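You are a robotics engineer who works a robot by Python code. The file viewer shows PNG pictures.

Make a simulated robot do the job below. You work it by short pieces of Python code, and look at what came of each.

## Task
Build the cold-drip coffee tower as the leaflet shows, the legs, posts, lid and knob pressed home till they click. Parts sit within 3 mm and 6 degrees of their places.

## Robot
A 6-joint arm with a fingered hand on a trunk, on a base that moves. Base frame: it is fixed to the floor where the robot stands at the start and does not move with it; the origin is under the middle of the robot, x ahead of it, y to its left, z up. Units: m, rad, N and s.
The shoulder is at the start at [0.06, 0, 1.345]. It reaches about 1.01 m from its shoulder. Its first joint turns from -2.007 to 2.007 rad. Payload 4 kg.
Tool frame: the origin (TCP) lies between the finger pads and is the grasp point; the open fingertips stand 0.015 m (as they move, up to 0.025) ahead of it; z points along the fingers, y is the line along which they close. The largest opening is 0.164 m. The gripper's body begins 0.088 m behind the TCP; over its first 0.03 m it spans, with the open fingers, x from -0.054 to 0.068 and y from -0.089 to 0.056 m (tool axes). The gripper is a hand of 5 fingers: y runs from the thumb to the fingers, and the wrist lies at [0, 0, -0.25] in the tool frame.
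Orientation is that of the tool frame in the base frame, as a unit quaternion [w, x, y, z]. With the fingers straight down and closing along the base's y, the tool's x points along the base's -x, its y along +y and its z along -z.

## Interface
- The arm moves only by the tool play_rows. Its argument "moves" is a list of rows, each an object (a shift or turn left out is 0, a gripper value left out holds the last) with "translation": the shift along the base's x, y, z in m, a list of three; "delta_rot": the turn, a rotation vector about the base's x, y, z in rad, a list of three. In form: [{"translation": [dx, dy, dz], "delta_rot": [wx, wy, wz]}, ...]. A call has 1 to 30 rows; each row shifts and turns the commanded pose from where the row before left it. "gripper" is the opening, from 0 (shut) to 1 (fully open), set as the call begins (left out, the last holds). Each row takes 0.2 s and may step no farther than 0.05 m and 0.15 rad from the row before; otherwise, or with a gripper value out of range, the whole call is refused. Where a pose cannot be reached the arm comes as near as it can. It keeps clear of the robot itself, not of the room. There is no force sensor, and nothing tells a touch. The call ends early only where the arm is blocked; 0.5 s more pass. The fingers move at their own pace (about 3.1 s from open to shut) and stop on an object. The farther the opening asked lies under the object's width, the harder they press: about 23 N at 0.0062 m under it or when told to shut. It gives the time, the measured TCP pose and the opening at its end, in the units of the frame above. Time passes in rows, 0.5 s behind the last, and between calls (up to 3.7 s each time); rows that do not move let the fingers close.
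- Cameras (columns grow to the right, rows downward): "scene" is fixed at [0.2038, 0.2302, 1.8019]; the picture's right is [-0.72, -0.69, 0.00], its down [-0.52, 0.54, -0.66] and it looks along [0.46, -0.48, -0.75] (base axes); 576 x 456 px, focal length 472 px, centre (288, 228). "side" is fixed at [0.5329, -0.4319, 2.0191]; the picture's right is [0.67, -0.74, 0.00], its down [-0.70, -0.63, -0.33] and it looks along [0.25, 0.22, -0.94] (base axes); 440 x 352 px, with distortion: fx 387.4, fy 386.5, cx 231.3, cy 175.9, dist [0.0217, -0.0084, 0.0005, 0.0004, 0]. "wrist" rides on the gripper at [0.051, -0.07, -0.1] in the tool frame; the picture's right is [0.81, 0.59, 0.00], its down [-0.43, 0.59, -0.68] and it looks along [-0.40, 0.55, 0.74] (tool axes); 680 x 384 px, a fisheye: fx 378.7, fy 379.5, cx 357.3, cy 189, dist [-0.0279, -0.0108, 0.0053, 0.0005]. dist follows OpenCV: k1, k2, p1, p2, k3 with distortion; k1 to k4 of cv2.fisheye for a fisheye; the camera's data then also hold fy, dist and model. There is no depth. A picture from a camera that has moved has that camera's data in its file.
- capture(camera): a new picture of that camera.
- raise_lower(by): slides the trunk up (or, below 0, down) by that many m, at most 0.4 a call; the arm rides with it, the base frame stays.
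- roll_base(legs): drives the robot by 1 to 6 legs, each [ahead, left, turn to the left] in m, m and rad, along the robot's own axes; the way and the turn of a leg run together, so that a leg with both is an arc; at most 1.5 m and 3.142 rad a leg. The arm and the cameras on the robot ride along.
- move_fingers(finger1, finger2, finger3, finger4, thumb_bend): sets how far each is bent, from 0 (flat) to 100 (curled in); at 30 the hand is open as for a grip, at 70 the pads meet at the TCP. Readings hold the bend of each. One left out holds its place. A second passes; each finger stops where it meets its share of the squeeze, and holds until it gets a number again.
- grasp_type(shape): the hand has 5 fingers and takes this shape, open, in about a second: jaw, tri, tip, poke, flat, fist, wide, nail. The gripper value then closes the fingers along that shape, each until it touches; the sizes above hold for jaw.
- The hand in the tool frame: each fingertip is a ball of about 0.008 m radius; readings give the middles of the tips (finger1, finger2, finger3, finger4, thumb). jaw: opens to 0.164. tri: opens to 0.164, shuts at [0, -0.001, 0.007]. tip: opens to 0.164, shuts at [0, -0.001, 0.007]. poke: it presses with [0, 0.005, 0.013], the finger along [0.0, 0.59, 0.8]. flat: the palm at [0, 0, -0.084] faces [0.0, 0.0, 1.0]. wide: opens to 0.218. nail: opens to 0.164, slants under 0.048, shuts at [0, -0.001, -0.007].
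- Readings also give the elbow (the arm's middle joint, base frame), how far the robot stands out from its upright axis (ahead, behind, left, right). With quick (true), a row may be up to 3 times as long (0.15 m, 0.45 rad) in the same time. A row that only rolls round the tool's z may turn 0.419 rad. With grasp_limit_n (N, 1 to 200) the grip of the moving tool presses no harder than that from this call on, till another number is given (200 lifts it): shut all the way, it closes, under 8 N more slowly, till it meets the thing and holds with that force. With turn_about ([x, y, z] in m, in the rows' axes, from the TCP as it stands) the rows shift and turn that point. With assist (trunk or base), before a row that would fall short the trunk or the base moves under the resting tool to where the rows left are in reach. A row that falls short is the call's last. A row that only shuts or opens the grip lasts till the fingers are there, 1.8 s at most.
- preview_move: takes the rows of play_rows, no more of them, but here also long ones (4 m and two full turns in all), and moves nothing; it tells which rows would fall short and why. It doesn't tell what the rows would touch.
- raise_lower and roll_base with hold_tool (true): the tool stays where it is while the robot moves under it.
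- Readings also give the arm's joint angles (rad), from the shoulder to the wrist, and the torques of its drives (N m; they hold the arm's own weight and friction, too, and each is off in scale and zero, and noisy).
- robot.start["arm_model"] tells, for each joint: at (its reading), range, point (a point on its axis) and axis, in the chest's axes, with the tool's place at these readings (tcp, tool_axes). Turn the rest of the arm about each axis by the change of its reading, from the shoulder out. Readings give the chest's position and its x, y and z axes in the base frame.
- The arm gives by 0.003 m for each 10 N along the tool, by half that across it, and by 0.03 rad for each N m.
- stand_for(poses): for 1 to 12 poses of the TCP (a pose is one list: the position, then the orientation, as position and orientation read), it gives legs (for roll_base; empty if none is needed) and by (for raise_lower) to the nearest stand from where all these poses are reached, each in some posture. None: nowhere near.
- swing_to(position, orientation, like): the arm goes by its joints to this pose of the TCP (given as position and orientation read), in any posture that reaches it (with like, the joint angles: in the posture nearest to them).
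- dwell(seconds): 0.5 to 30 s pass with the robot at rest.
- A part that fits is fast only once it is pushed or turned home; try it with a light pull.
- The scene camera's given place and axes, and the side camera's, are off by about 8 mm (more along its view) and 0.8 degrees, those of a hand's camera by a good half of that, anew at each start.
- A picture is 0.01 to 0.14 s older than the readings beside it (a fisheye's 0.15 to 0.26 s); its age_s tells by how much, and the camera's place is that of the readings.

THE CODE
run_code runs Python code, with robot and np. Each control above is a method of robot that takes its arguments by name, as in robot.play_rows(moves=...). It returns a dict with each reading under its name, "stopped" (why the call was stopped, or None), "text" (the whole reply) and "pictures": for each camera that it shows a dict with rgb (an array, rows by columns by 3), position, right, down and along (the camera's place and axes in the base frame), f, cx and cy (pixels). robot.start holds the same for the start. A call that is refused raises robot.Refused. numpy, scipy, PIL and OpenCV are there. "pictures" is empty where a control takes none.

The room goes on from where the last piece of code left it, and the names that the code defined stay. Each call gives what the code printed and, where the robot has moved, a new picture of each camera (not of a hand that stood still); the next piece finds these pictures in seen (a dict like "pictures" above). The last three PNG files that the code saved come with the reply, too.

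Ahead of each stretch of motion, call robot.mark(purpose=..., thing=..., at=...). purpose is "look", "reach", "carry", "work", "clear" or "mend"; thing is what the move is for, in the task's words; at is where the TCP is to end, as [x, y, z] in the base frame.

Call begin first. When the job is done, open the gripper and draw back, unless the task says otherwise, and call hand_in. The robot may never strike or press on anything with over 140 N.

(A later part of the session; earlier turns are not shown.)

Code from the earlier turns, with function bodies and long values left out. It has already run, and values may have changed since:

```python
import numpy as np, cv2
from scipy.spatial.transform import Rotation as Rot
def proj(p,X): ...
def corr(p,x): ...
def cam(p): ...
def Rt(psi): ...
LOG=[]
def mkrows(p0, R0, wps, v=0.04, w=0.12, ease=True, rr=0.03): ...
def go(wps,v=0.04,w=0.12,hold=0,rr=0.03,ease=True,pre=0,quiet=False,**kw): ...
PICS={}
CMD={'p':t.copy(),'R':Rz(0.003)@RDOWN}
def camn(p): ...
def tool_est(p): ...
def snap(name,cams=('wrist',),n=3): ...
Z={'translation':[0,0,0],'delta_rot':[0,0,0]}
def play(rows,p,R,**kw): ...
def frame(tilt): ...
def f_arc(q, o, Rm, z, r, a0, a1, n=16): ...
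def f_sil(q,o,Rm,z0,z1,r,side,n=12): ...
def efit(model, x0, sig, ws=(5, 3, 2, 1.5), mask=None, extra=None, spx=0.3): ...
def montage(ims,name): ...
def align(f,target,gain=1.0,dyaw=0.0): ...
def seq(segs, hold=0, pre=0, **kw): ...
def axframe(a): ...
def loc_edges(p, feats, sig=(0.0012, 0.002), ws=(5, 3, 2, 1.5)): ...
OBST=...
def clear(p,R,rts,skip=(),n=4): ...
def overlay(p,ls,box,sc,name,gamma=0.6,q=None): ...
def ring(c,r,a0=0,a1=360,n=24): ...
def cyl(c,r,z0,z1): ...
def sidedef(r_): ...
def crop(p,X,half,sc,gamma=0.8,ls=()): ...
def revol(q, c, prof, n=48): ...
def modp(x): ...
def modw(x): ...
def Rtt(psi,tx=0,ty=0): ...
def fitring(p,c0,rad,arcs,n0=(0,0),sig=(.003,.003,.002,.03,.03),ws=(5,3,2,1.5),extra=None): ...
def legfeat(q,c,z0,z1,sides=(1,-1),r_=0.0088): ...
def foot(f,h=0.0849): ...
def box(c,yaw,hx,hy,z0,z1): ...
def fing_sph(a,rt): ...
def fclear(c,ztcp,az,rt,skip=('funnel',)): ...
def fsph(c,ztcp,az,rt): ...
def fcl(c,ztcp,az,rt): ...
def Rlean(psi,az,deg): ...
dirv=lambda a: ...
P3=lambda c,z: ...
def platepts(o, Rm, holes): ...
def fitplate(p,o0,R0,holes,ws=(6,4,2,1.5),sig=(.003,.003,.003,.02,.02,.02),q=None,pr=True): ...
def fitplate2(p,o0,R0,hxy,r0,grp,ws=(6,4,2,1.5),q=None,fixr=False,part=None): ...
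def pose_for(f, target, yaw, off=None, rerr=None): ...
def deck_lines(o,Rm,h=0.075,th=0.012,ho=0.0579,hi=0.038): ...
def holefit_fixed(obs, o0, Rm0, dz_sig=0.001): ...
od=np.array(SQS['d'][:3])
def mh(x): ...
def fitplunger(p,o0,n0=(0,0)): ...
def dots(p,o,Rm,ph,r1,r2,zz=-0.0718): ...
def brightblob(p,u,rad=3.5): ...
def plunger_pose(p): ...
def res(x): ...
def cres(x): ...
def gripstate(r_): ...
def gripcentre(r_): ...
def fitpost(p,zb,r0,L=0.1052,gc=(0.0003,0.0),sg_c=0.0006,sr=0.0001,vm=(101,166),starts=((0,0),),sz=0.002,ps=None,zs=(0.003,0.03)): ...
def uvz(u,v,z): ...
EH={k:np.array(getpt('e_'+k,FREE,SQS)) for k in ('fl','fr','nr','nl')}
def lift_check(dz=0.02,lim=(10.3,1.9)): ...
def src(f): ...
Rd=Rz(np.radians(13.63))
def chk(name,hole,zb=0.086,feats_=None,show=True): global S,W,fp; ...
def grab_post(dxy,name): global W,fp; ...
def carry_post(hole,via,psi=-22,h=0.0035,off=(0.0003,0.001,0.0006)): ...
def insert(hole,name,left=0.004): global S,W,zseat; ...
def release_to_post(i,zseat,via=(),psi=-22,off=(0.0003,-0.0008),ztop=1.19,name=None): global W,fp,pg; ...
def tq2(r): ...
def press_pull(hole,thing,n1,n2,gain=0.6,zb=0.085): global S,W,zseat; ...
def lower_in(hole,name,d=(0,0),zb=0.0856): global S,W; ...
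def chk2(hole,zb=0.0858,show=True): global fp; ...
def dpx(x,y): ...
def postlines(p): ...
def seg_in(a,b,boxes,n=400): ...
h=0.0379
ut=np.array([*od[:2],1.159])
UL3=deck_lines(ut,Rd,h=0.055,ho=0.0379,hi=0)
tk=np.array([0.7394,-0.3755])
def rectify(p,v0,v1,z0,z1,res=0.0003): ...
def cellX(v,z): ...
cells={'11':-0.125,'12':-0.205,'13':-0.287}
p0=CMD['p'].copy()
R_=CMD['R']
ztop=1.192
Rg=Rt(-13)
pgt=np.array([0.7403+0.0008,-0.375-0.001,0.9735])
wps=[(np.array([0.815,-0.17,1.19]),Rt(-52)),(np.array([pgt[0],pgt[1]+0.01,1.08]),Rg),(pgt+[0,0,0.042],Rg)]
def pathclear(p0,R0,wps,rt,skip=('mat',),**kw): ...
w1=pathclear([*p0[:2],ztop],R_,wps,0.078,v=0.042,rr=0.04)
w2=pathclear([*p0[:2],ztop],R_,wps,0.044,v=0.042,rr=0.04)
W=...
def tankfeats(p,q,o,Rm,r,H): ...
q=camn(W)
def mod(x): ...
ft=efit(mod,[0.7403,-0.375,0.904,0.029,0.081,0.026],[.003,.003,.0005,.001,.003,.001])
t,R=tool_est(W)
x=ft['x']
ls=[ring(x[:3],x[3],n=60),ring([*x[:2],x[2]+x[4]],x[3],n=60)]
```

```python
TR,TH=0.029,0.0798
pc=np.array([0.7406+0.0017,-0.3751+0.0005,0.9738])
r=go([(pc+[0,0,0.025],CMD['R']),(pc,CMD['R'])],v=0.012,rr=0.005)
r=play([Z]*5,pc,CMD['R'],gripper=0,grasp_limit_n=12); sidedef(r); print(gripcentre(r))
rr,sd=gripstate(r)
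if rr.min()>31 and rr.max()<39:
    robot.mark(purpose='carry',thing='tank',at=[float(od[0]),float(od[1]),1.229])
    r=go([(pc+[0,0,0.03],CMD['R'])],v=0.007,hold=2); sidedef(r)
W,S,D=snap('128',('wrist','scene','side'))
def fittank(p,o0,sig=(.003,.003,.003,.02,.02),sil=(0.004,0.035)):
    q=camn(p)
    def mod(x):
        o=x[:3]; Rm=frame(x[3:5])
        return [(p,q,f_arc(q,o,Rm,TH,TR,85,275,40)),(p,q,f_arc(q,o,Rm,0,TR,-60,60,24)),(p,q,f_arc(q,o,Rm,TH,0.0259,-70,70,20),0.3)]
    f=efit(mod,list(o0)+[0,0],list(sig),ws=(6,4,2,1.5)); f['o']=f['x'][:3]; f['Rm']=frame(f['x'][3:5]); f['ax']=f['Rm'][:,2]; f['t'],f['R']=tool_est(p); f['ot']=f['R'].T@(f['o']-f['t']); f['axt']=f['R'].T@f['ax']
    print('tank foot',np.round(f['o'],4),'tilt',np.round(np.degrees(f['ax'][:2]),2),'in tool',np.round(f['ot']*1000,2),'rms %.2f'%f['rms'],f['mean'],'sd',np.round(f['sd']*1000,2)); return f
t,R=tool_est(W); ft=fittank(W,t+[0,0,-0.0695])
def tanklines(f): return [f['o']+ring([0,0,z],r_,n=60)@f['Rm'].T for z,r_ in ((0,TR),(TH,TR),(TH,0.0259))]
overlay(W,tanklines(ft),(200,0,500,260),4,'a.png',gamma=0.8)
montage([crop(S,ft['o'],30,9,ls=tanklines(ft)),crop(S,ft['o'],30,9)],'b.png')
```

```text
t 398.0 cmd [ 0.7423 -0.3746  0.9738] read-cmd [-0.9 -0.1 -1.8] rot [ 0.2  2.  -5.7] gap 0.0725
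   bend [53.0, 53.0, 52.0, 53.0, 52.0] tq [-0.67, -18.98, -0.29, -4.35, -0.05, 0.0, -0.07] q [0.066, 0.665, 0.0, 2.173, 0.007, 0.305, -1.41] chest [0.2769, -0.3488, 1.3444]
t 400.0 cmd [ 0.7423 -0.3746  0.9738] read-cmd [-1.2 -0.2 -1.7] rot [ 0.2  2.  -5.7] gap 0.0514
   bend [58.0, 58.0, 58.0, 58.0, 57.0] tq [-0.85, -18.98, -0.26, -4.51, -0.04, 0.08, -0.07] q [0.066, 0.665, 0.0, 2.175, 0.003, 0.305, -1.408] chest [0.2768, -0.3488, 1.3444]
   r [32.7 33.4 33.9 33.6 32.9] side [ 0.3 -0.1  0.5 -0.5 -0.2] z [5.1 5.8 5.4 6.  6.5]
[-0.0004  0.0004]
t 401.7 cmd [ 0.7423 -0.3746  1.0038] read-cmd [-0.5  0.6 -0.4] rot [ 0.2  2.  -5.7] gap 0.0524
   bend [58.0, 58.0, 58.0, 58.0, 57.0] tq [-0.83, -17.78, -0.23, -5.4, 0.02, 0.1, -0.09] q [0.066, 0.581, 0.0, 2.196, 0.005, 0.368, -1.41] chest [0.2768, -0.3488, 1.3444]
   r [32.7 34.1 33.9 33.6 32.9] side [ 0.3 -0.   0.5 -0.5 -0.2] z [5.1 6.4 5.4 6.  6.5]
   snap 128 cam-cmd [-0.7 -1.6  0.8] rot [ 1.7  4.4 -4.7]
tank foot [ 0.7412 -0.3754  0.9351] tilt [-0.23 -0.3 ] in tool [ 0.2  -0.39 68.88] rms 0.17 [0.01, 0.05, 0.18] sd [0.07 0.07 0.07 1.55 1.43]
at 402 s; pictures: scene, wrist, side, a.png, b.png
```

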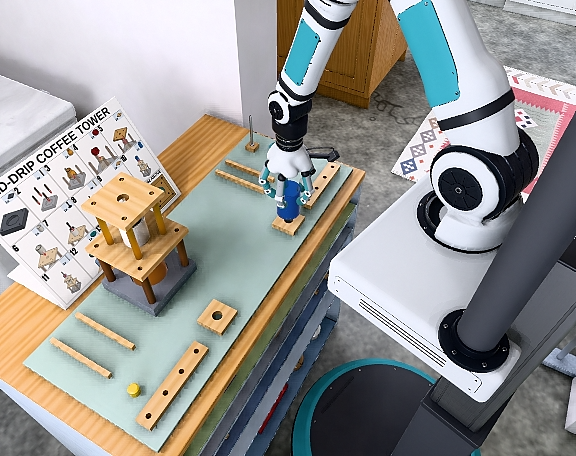

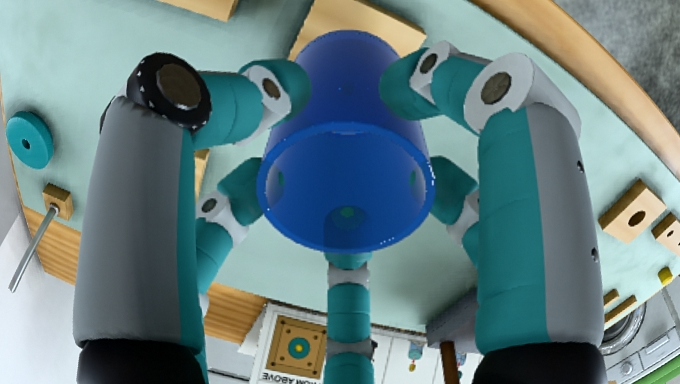

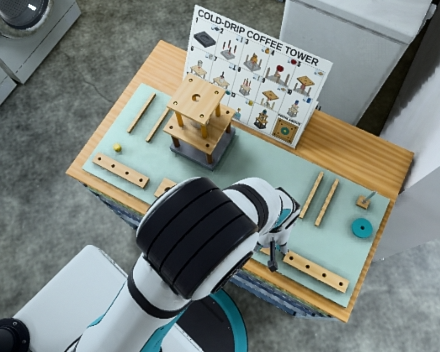

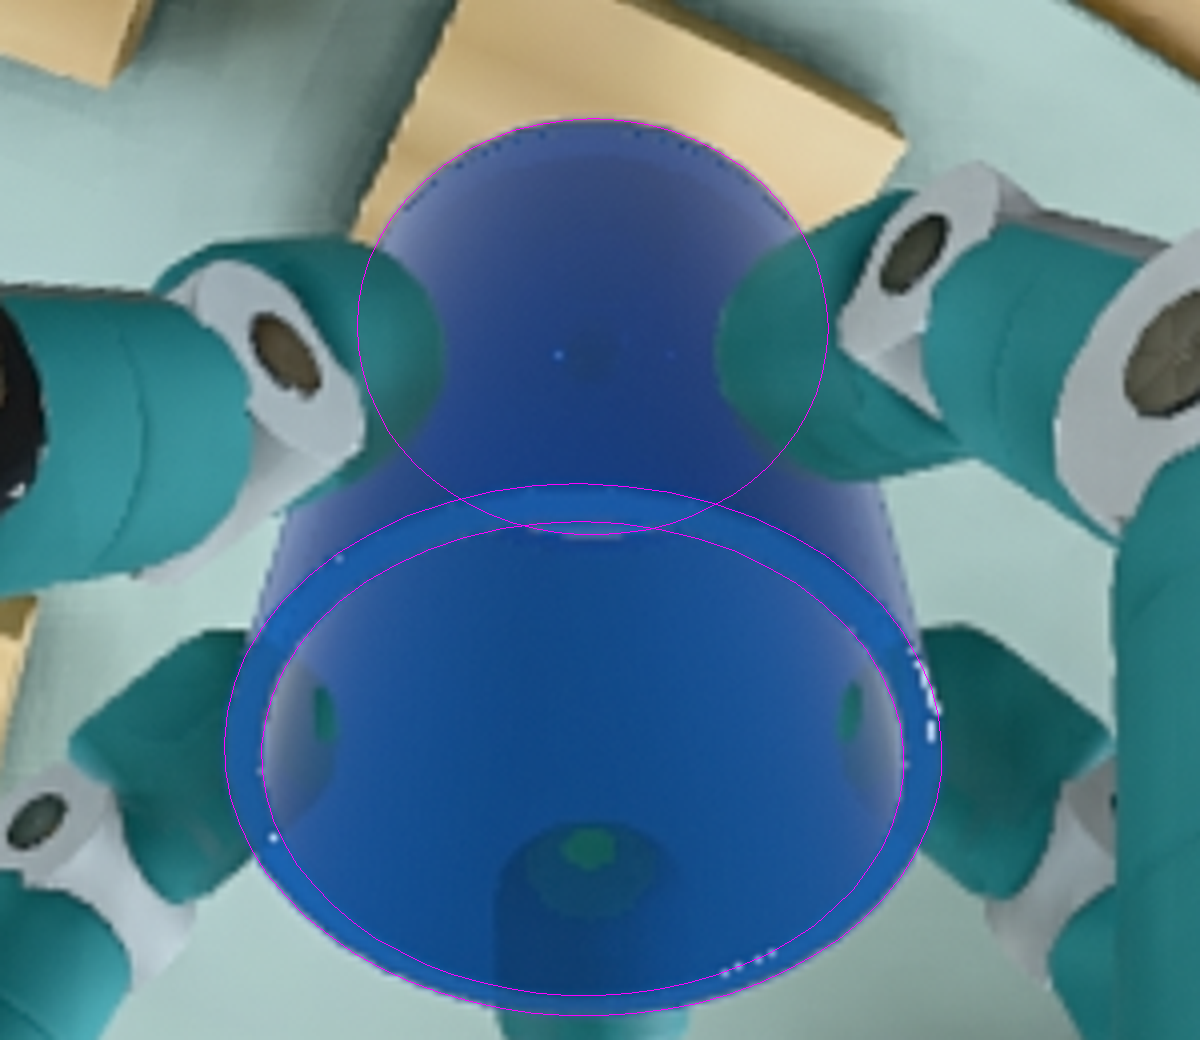

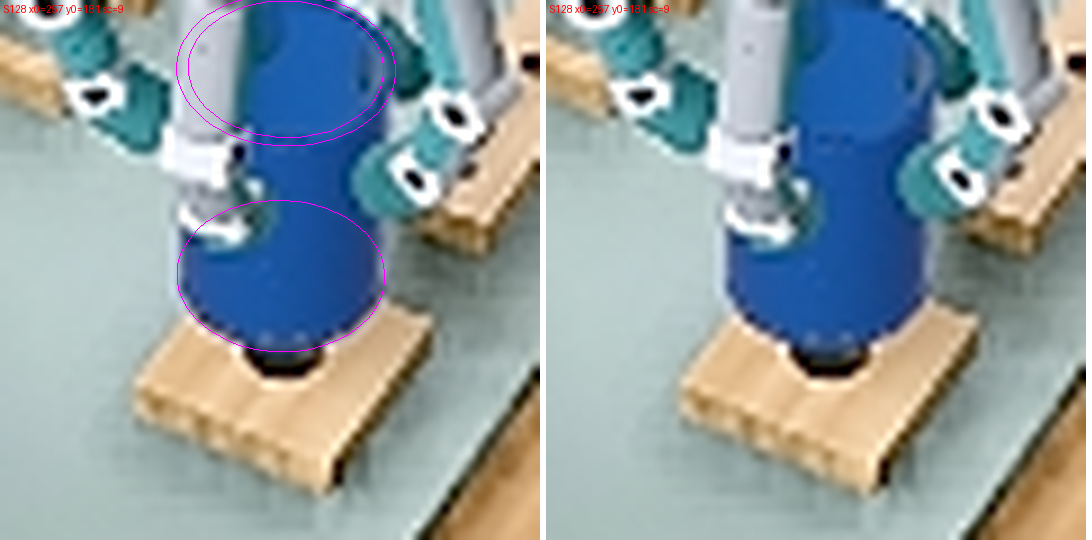

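```python
del OBST['tank']
Rg=CMD['R']; p0=CMD['p'].copy()
ph=np.array([*od[:2],1.159+0.0175])-Rg@ft['ot']-np.array([-0.0008,0.0003,0.0]); print(ph)
wps=[(p0+[0.005,0.015,0.08],Rg),(np.array([0.80,-0.19,1.265]),Rg),(ph+[-0.004,-0.015,0.02],Rg),(ph+[0,0,0.009],Rg)]
rows,pe,Re=mkrows(p0,Rg,wps,v=0.036,rr=0.035); p_=p0.copy(); worst=[]
body=np.vstack([ring([0,0,0],TR),ring([0,0,-0.013],0.011)])
for rw in rows:
    p_=p_+rw['translation']; Pd=p_+[0,0,-0.069]+body; worst.append(min((round(float(fn(Pd).min())*1000),k) for k,fn in OBST.items() if k not in('mat','rack')))
print(worst)
if min(w[0] for w in worst)>9:
    r=seq([(wps,dict(v=0.036,rr=0.035)),([(ph,Rg)],dict(v=0.005))],hold=3); sidedef(r)
    W,S,D=snap('129',('wrist','scene','side'))
    t,R=tool_est(W); ft=fittank(W,t+R@ft['ot'])
    overlay(W,tanklines(ft)+UL3,(0,0,680,384),2,'a.png',gamma=0.8)
    montage([crop(S,ut+[0,0,0.02],45,7,ls=UL3+tanklines(ft)),crop(D,ut+[0,0,0.02],40,8,ls=UL3+tanklines(ft))],'b.png')
```

```text
[ 0.8531 -0.0296  1.2454]
[(104, 'bat0'), (125, 'bat0'), (150, 'bat0'), (175, 'bat0'), (161, 'deck'), (145, 'deck'), (136, 'udeck'), (109, 'udeck'), (86, 'udeck'), (64, 'udeck'), (42, 'udeck'), (25, 'udeck'), (24, 'udeck'), (21, 'udeck'), (13, 'udeck')]
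t 406.7 cmd [ 0.8531 -0.0296  1.2454] read-cmd [-1.1  1.4 -1.9] rot [ 0.2  2.  -5.7] gap 0.0522
   bend [58.0, 58.0, 58.0, 58.0, 57.0] tq [-0.51, -23.57, -0.27, -10.3, -0.01, 0.03, -0.09] q [-0.552, 0.553, 0.0, 1.435, 0.003, 1.154, -0.789] chest [0.2781, -0.3458, 1.3446]
   r [32.4 33.5 33.  33.6 32.9] side [-0.5  0.3 -0.6 -0.5 -0.2] z [5.9 7.7 6.3 6.  6.5]
   snap 129 cam-cmd [-2.8  1.1 -0.3] rot [ 2.5  2.  -6. ]
tank foot [ 0.8511 -0.0289  1.1755] tilt [-0.93  0.09] in tool [-0.23 -0.71 68.84] rms 0.17 [-0.05, 0.02, -0.03] sd [0.06 0.06 0.07 1.33 1.24]
at 407 s; pictures: scene, wrist, side, a.png, b.png
```

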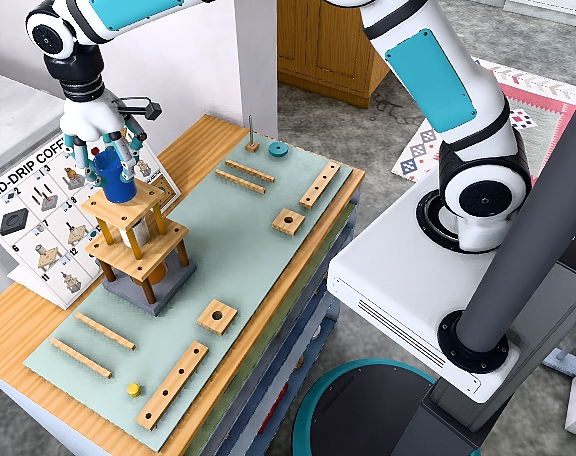

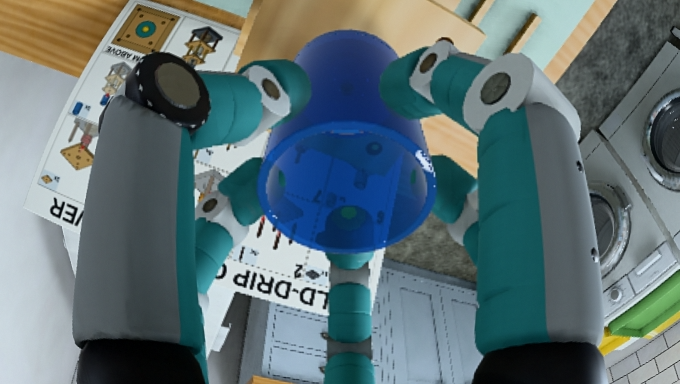

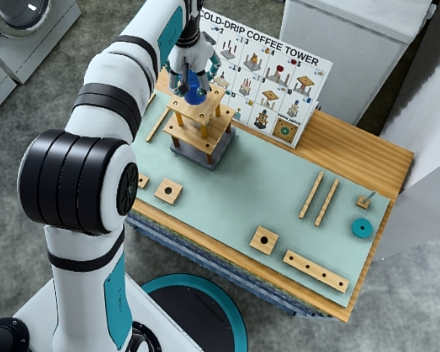

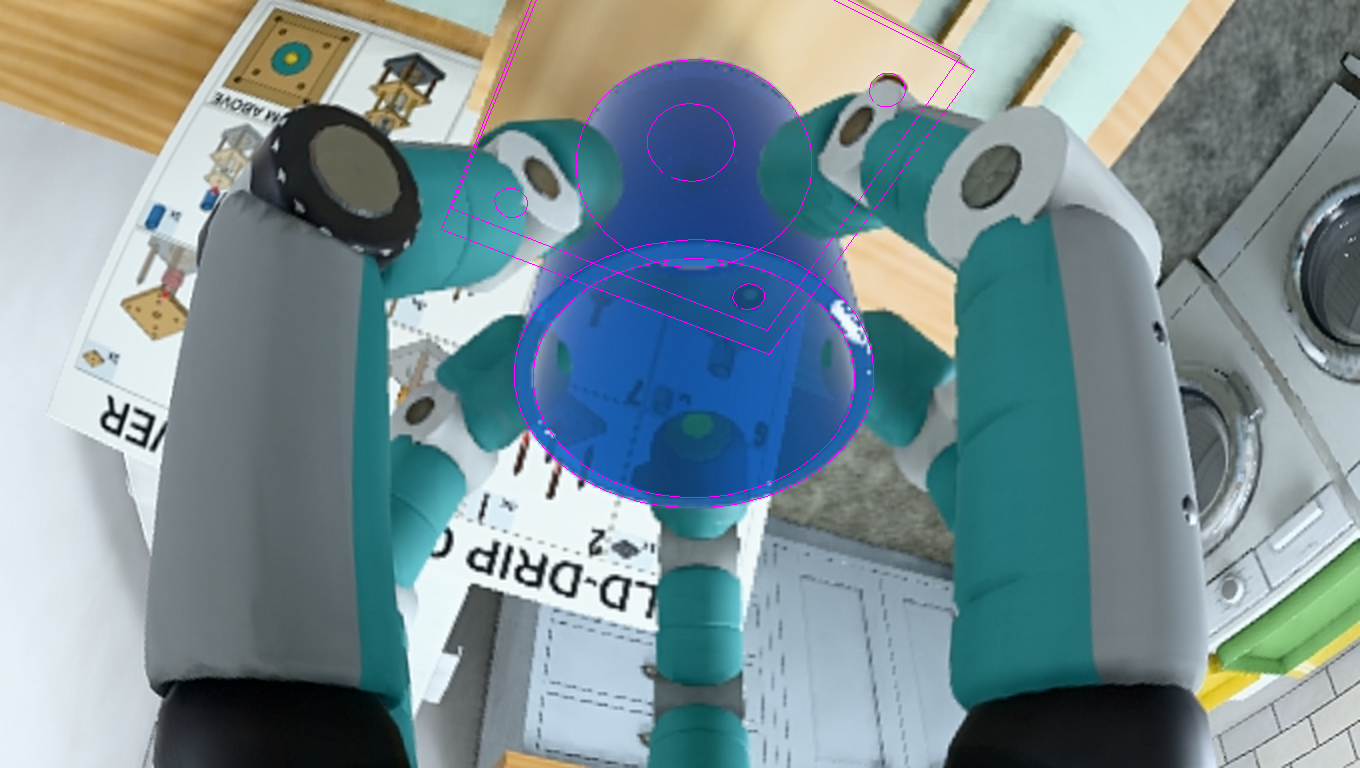

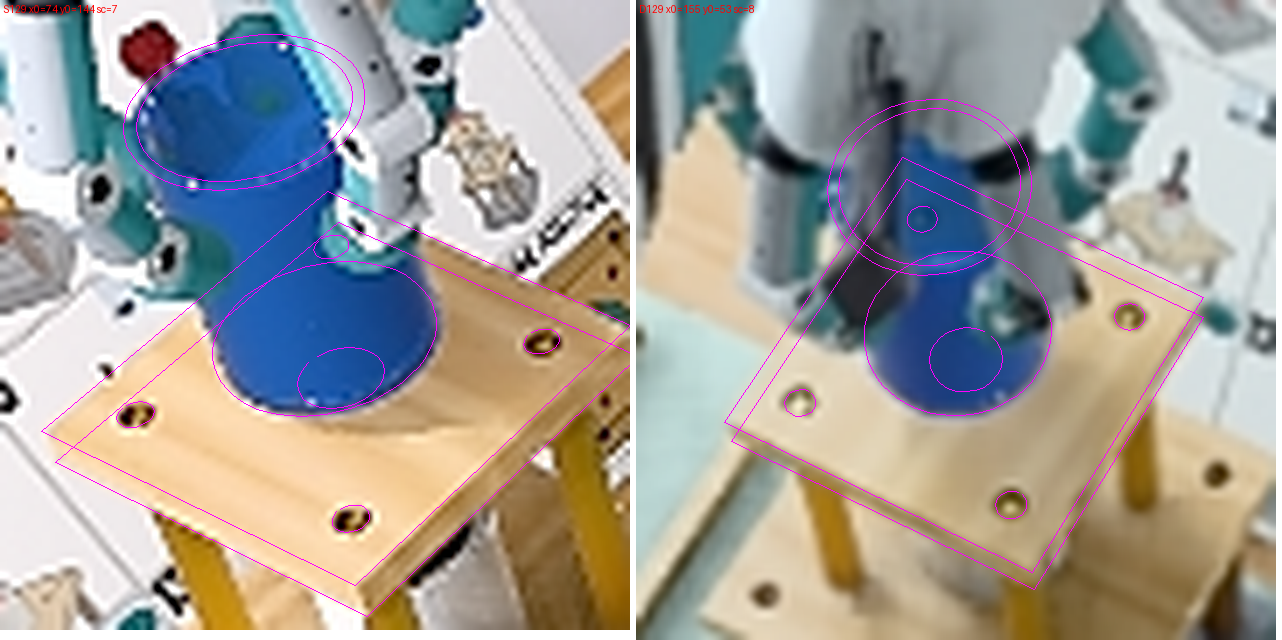

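```python
hU=0.0549
CU=[ut+Rd@np.array([a*hU,b*hU,0]) for a,b in ((1,1),(1,-1),(-1,-1),(-1,1))]   # fl, fr, nr, nl
UH={k:np.array([*EH[k][:2],1.159]) for k in EH}
q=camn(W); dz=np.array([0,0,-0.012])
F=seg_in(CU[1],CU[2],[(235,8,270,56)])+seg_in(CU[3],CU[0],[(460,38,490,50)])+seg_in(CU[3]+dz,CU[2]+dz,[(425,4,470,30)])+[ring(UH['fl'],0.0049)]+seg_in(CU[0],CU[1],[(320,140,378,180)])+seg_in(CU[0],CU[3],[(388,152,405,175)])
f=loc_edges(W,F,sig=(0.0015,0.002),ws=(4,3,2,1.5))
t,R=tool_est(W); print('tool-cmd',t-CMD['p']); ft=fittank(W,t+R@ft['ot']); print('foot-centre',np.round((ft['o']-ut)*1000,2),'spout',np.round((ft['o']-0.012*ft['ax']-ut)*1000,2))
overlay(W,F,(220,0,520,200),4,'a.png',gamma=0.8)
# the fixed cameras: foot arc against the deck
def tank_fixed(ps,o0,ax):
    Rm=axframe(ax)
    f=efit(lambda x:[(p,cam(p),f_arc(cam(p),x,Rm,0,TR,-80,80,24)) for p in ps],o0,[.003,.003,.0005],ws=(3,2,1.5)); print('fixed: foot-centre',np.round((f['x']-ut)*1000,2),f['rms'],f['mean']); return f
f=tank_fixed([S,D],ft['o'],ft['ax'])
x2=holefit_fixed([(S,h,h,0.0049),(S,-h,h,0.0049),(S,-h,-h,0.0049)],ut,Rd,dz_sig=0.0002)
```

```text
loc W129 [ 0.14  0.01 -0.24  0.   -0.93  7.34] rms 0.13 [0.03, -0.03, 0.01, 0.18, -0.0, -0.12]
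tool-cmd [-0.0022  0.0013 -0.0009]
tank foot [ 0.851  -0.0291  1.1757] tilt [-1.1   0.27] in tool [-0.23 -0.71 68.84] rms 0.17 [-0.05, 0.02, -0.03] sd [0.06 0.06 0.07 1.33 1.24]
foot-centre [-0.97  0.52 16.67] spout [-0.74  0.47  4.67]
fixed: foot-centre [-1.87 -0.01 17.09] 0.22885971691791412 [0.05, -0.24]
   S129 0.0379 0.0379 [0.08 0.16];   S129 -0.0379 0.0379 [0.01 0.41];   S129 -0.0379 -0.0379 [0.06 0.32];
 shift mm [-0.75  0.32 -0.  ] yaw deg -0.21 rms px 0.05
at 407 s; pictures: a.png
```

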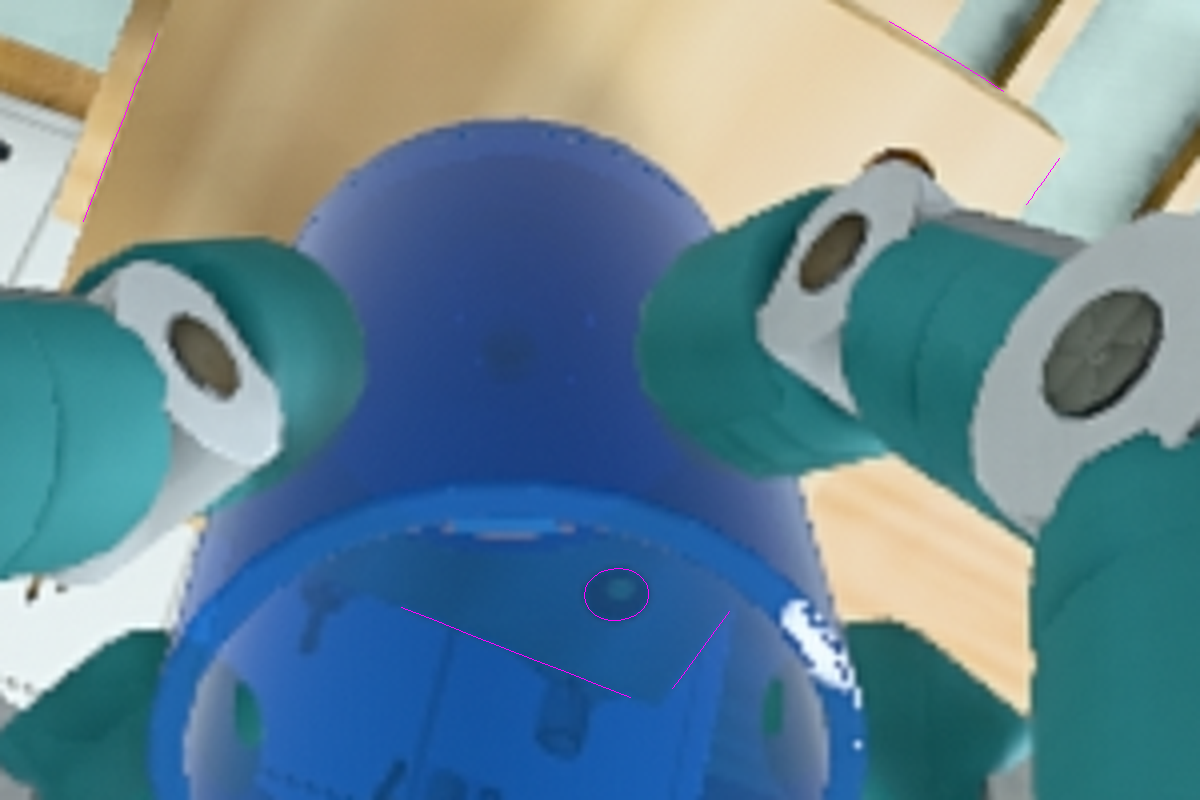

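```python
pn,Rn=align(ft,ut+[0,0.0001,0.0145],gain=0.85); print(pn-CMD['p']); t0=tq2(LOG[-1])
r=go([(pn,Rn),(pn+[0,0,-0.0085],Rn)],v=0.003,rr=0.0005); sidedef(r)
if tq2(r)-t0<1.6:
    r=go([(pn+[0,0,-0.0155],Rn)],v=0.003,hold=2); sidedef(r)
else: r=play([Z],CMD['p'],Rn)
W,S,D=snap('130',('wrist','scene','side'))
q=camn(W)
F=seg_in(CU[1],CU[2],[(225,8,270,56)])+seg_in(CU[3]+dz,CU[2]+dz,[(435,6,485,40)])+[ring(UH['fl'],0.0049)]+seg_in(CU[0],CU[1],[(320,140,378,195)])+seg_in(CU[0],CU[3],[(388,160,405,190)])
f=loc_edges(W,F,sig=(0.0015,0.004),ws=(5,3,2,1.5))
t,R=tool_est(W); print('tool-cmd',t-CMD['p']); ft=fittank(W,t+R@ft['ot']); print('foot-centre',np.round((ft['o']-ut)*1000,2))
overlay(W,F+tanklines(ft),(220,0,520,260),4,'a.png',gamma=0.8)
f=tank_fixed([S,D],ft['o'],ft['ax'])
montage([crop(S,ut+[0,0,0.02],45,7,ls=UL3+tanklines(ft)),crop(D,ut+[0,0,0.02],40,8,ls=UL3+tanklines(ft))],'b.png')
```

```text
[ 0.0021 -0.0007 -0.0022]
t 408.0 cmd [ 0.8552 -0.0303  1.2347] read-cmd [-1.1 -1.2 -1.4] rot [-6.   2.1 -5.6] gap 0.0522
   bend [58.0, 58.0, 58.0, 58.0, 57.0] tq [-0.12, -23.27, -0.3, -10.86, -0.09, 0.16, -0.11] q [-0.545, 0.576, 0.0, 1.426, 0.012, 1.152, -0.799] chest [0.2781, -0.3458, 1.3446]
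   r [32.4 33.5 33.  33.  32.9] side [-0.5  0.3 -0.6  0.1 -0.2] z [5.9 7.7 6.3 6.2 6.5]
t 409.3 cmd [ 0.8552 -0.0303  1.2277] read-cmd [-1.3 -0.3 -0.4] rot [-6.   2.1 -5.6] gap 0.0522
   bend [58.0, 58.0, 58.0, 58.0, 57.0] tq [-0.67, -22.83, -0.51, -10.2, -0.22, 0.21, -0.04] q [-0.545, 0.581, 0.0, 1.435, 0.012, 1.136, -0.799] chest [0.2781, -0.3457, 1.3446]
   r [32.4 33.5 33.  33.  32.9] side [-0.5  0.3 -0.6  0.1 -0.2] z [5.9 7.7 6.3 6.2 6.5]
   snap 130 cam-cmd [-3.6  1.  -0.3] rot [-2.   0.6 -3.3]
  loc W130 [-0.72  0.64 -0.56 -0.2  -2.62  0.63] rms 0.16 [0.07, 0.03, 0.14, -0.1, -0.3]
tool-cmd [-0.0021  0.0001  0.0005]
tank foot [ 0.8518 -0.0305  1.1594] tilt [ 0.04 -0.14] in tool [-0.11 -0.42 68.79] rms 0.19 [-0.03, -0.02, 0.02] sd [0.06 0.06 0.07 1.35 1.24]
foot-centre [-0.22 -0.92  0.4 ]
fixed: foot-centre [-0.9  -1.21  0.43] 0.2936246151662302 [0.13, -0.29]
at 409 s; pictures: scene, wrist, side, a.png, b.png
```

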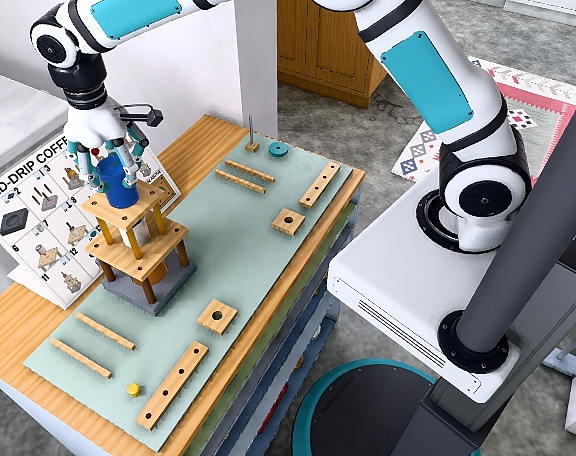

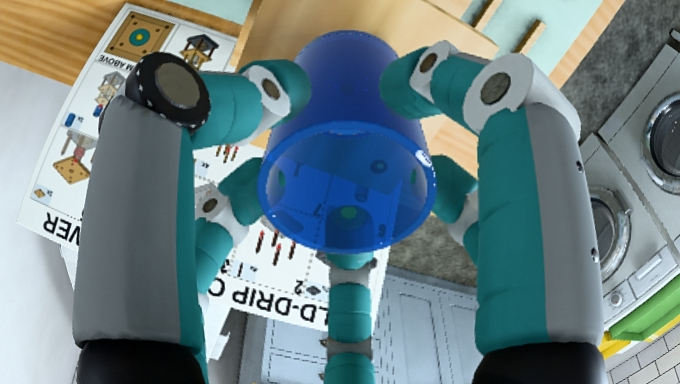

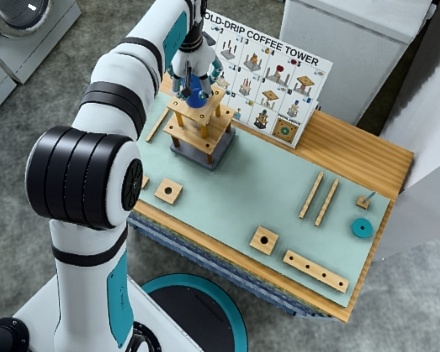

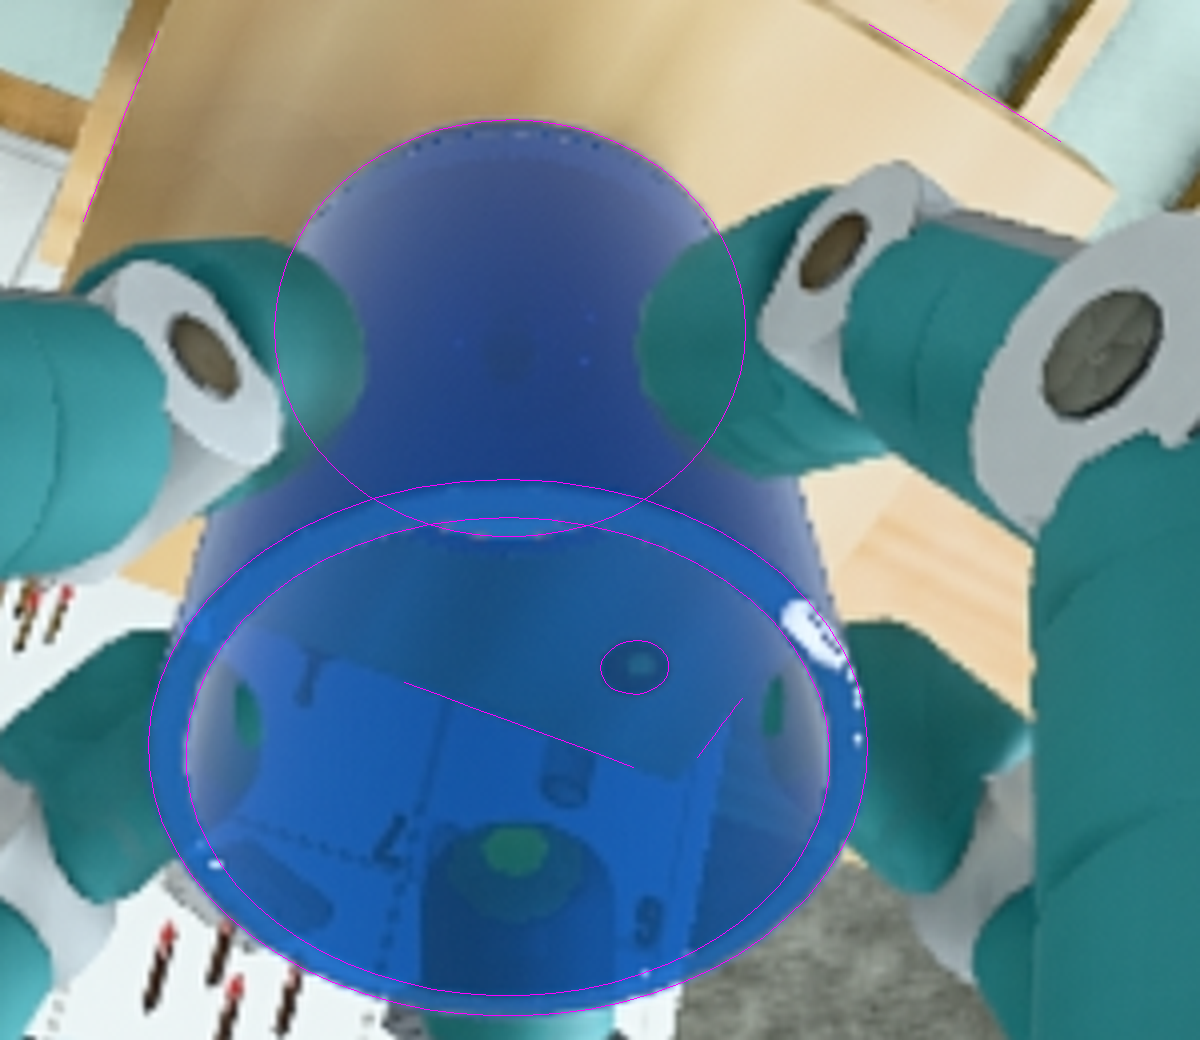

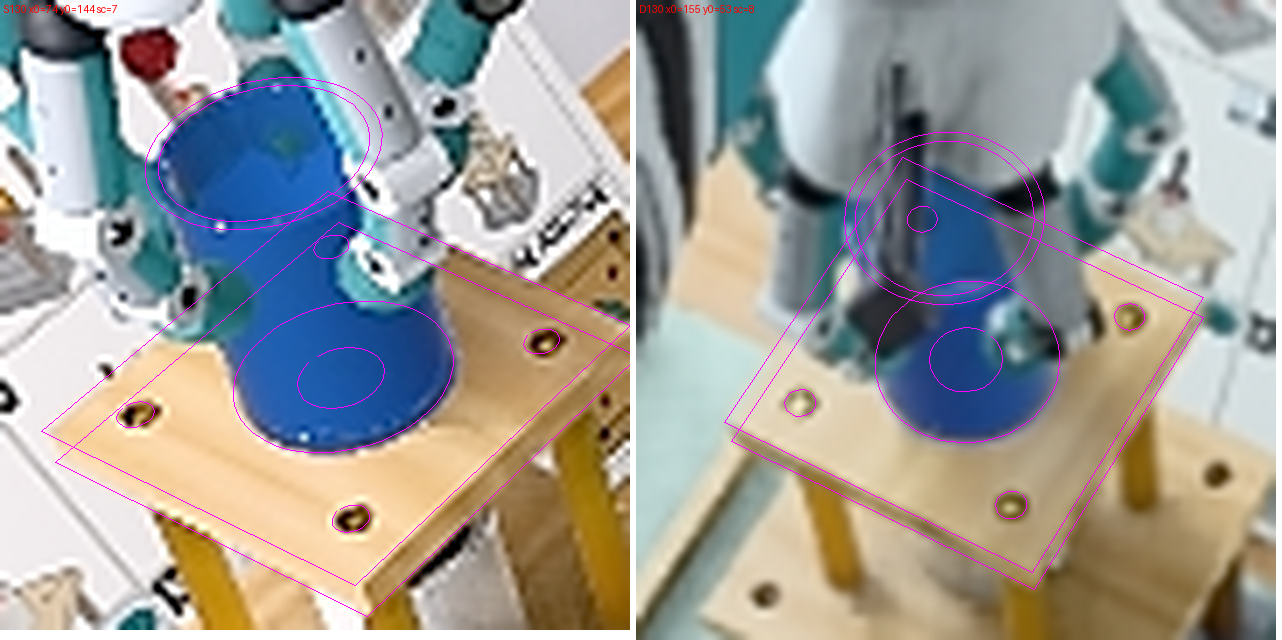

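```python
rod=np.array([1.021,-0.520])
RL=[np.array([[*rod,0.904],[*rod,1.011]])]
montage([crop(PICS[k],[*rod,0.95],70,4,ls=RL) for k in ('W113','W112')],'a.png')
montage([crop(PICS[k],[*rod,0.95],60,5,ls=RL) for k in ('W127','W128')],'b.png')
montage([crop(PICS['W84'],[*rod,0.95],110,3,ls=RL),crop(PICS['S130'],[*rod,0.95],25,12,ls=RL)],'c.png')
```

```text
at 409 s; pictures: a.png, b.png, c.png
```

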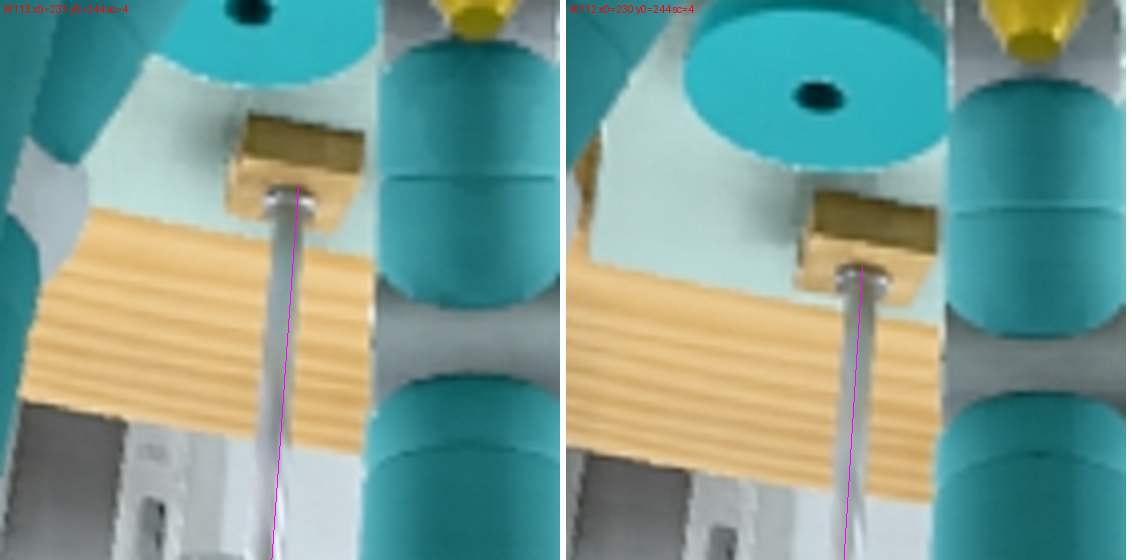

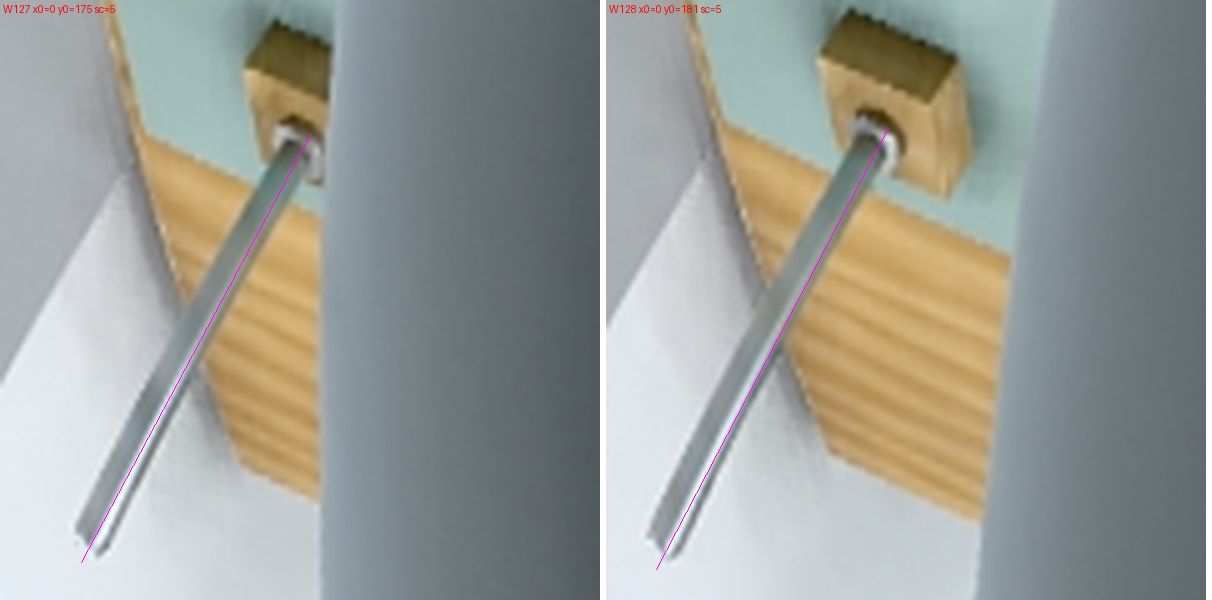

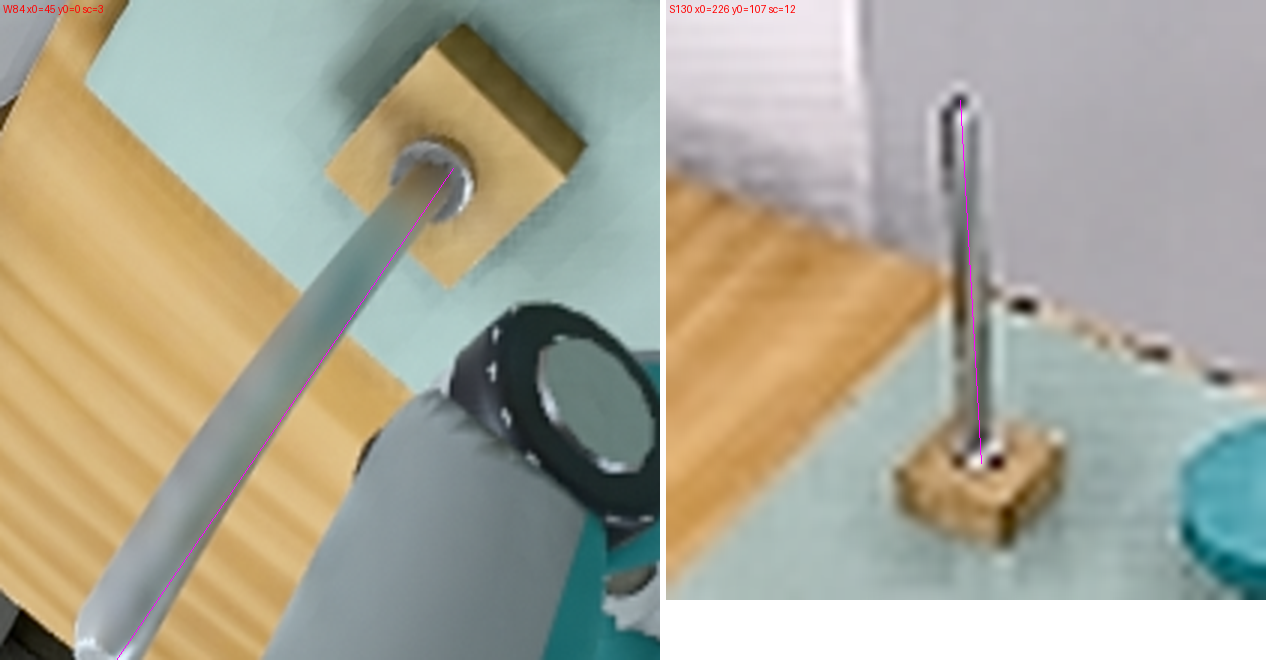

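```python
ks=['W84','W127','W128','W112','W113']
def rodmod(x):
    o=np.array([x[0],x[1],0.904]); Rm=frame(x[6:8]); F=[]
    for i,k in enumerate(ks):
        p=PICS[k]; q=corr(camn(p),np.r_[x[8+3*i:11+3*i],0,0,0])
        z1={'W84':0.095,'W112':0.08,'W113':0.085}.get(k,0.1)
        F+=[(p,q,f_sil(q,o,Rm,0.012,z1,x[2],s,30)) for s in (1,-1)]
        if k in('W127','W128'): F+=[(p,q,f_arc(q,o,Rm,x[3],x[2]*0.9,130,230,6))]
        if k=='W84': F+=[(p,q,f_arc(q,o,Rm,x[5],x[4],70,125,8)),(p,q,f_arc(q,o,Rm,x[5],x[4],-125,-70,8))]
    for p in (PICS['S130'],PICS['S126']):
        q=cam(p); F+=[(p,q,f_sil(q,o,Rm,0.012,0.1,x[2],s,20),0.3) for s in (1,-1)]
    return F
fr=efit(rodmod,[1.0205,-0.5205,0.0037,0.105,0.0068,0.004,0,0]+[0]*15,[.003,.003,.001,.003,.001,.0005,.02,.02]+[0.0012]*15,ws=(6,4,3,2))
print(np.round(fr['x']*1000,2),fr['rms'],fr['mean'])
x=fr['x']; o=np.array([x[0],x[1],0.904]); Rm=frame(x[6:8])
def rodlines(q,o,Rm,r=0.0038,L=0.105,rc=0.0068,hc=0.004):
    return [f_sil(q,o,Rm,hc,L,r,s,20) for s in (1,-1)]+[f_arc(q,o,Rm,L,r,-180,180,24),f_arc(q,o,Rm,hc,rc,-180,180,24),f_arc(q,o,Rm,0,rc,-90,90,12)]
p=PICS['W84']; q=corr(camn(p),np.r_[x[8:11],0,0,0])
a=overlay(p,rodlines(q,o,Rm,x[2],x[3],x[4],x[5]),(50,0,260,250),4,'a.png',q=q,gamma=0.9)
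overlay(p,[],(50,180,130,260),10,'b.png',gamma=0.9)
montage([crop(PICS['W63'],[*rod,0.96],80,4),crop(PICS['W83'],[*rod,0.96],80,4)],'c.png')
```

```text
[1023.34 -520.06    3.69  101.86    5.95    4.12  -13.68   -3.32   -3.67   -3.67    9.36    0.71    0.13    0.1     2.14    0.37   -0.09   -1.33    0.27
    0.23    0.63    0.27    0.26] 0.2286717304297234 [-0.03, -0.02, 0.02, -0.1, -0.08, 0.87, -0.02, -0.14, 0.77, 0.06, 0.13, -0.09, 0.08, -0.06, 0.17, -0.15, 0.17, -0.15]
at 409 s; pictures: a.png, b.png, c.png
```

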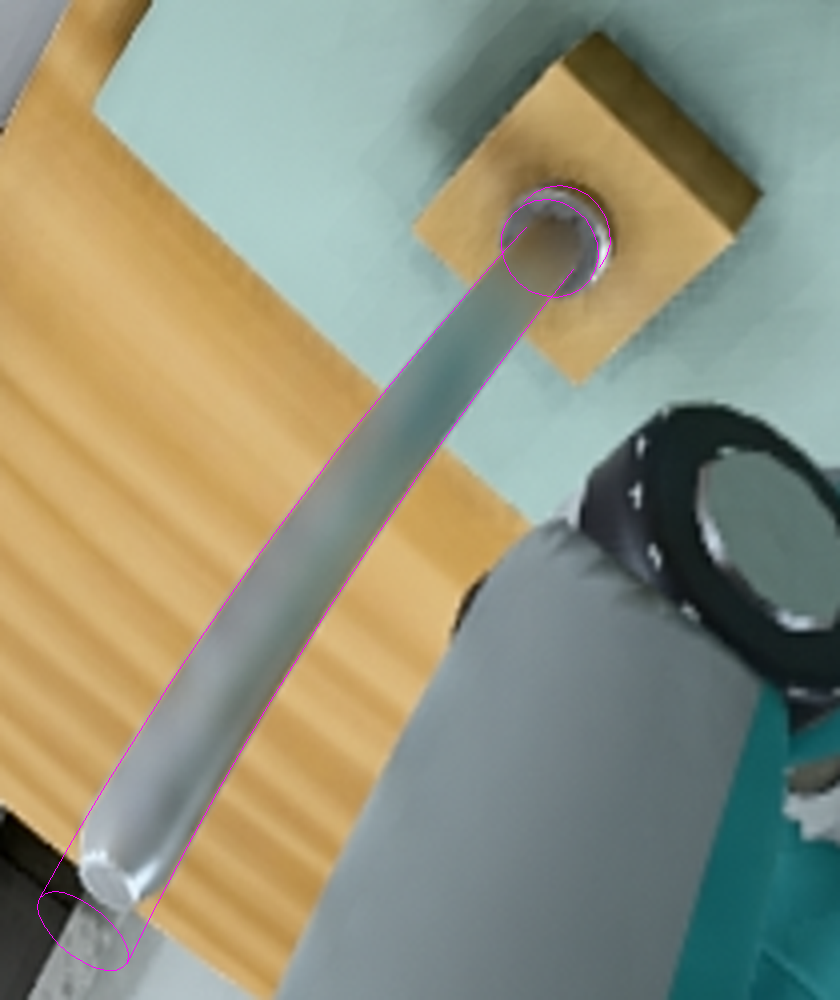

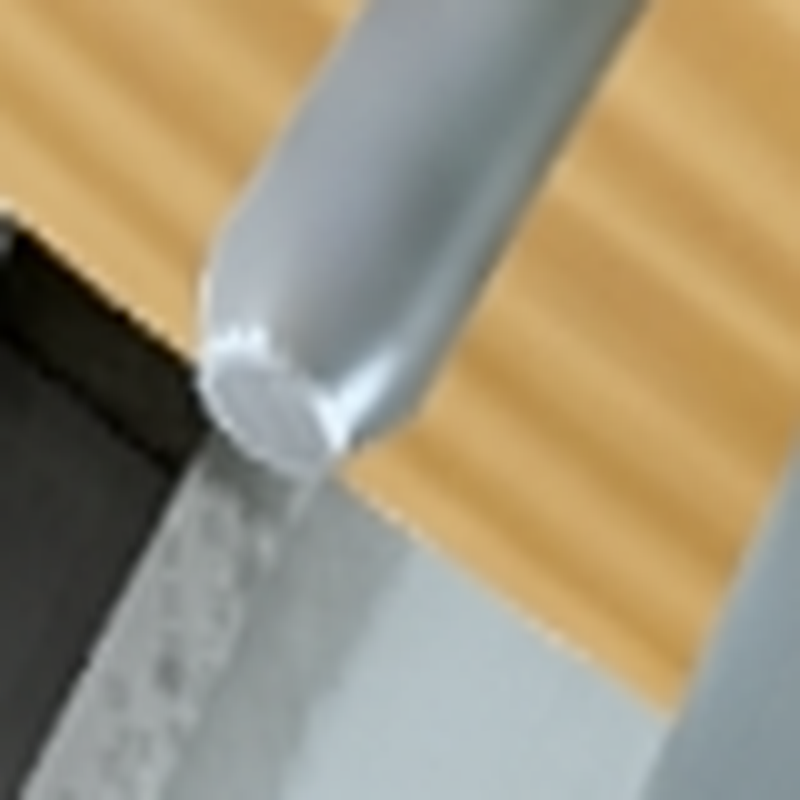

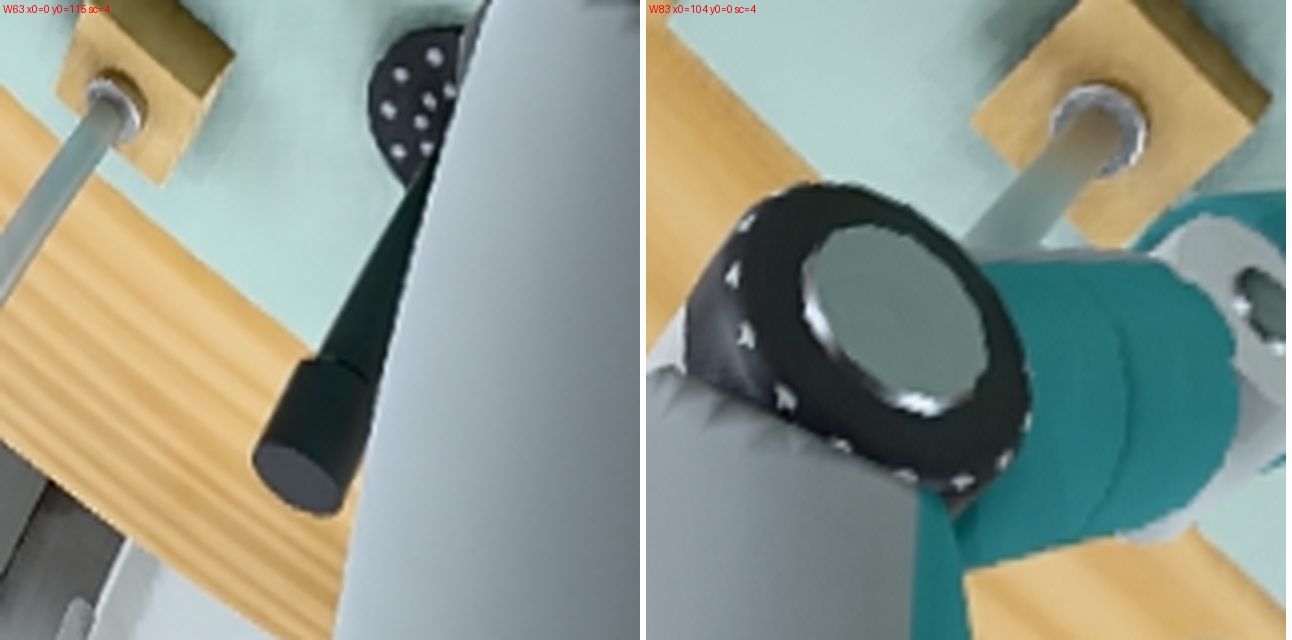

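```python
tkc=ft['o'][:2].copy(); OBST['tank']=cyl(tkc,0.029,1.159,1.239)
p0=CMD['p'].copy(); R_=CMD['R']; ztop=1.275; Rg=Rt(-13)
pgr=np.array([1.022+0.0018,-0.5202,1.0005])
wps=[(np.array([0.90,-0.19,1.265]),Rg),(pgr+[-0.005,0.025,0.125],Rg),(pgr+[0,0,0.05],Rg)]
w1=pathclear([*p0[:2],ztop],R_,wps,0.044,v=0.042,rr=0.04); w2=pathclear([*p0[:2],ztop],R_,wps,0.022,v=0.042,rr=0.04); print(w1,w2)
pv=robot.preview_move(moves=[{'translation':[float(x) for x in pgr-p0],'delta_rot':[0,0,0]},{'translation':[float(x) for x in np.array([*tkc,1.375])-pgr],'delta_rot':[0,0,0]}]); print(pv['text'] if isinstance(pv,dict) else pv)
```

```text
[('tank', 19.3), ('tank', 16.8), ('tank', 28.2), ('tank', 56.8), ('tank', 88.6), ('tank', 118.3), ('tank', 149.4), ('udeck', 179.2), ('udeck', 208.2), ('rod', 187.1), ('rod', 154.8), ('rod', 126.4), ('rod', 103.3), ('rod', 76.2), ('rod', 47.4), ('rod', 37.1)] [('tank', 18.7), ('tank', 19.0), ('tank', 41.0), ('tank', 71.8), ('tank', 101.5), ('tank', 129.9), ('tank', 162.1), ('udeck', 191.9), ('udeck', 219.5), ('rod', 197.5), ('rod', 163.2), ('rod', 131.9), ('rod', 104.6), ('rod', 73.6), ('rod', 38.0), ('rod', 23.0)]
would fall short: row 2 (row 2: joint 5 at its end (1 is at the shoulder); short by 0.026 m and 0.0 rad; the last pose is in reach with the trunk moved by 0.05 m; with assist the robot looks for a place from which the rows are in reach)
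fingertips at the last pose, as now bent (base frame): [[0.818, -0.033, 1.368], [0.837, 0.001, 1.368], [0.875, -0.008, 1.368], [0.878, -0.047, 1.368], [0.843, -0.062, 1.369]]
at 409 s; pictures: scene, wrist, side
```

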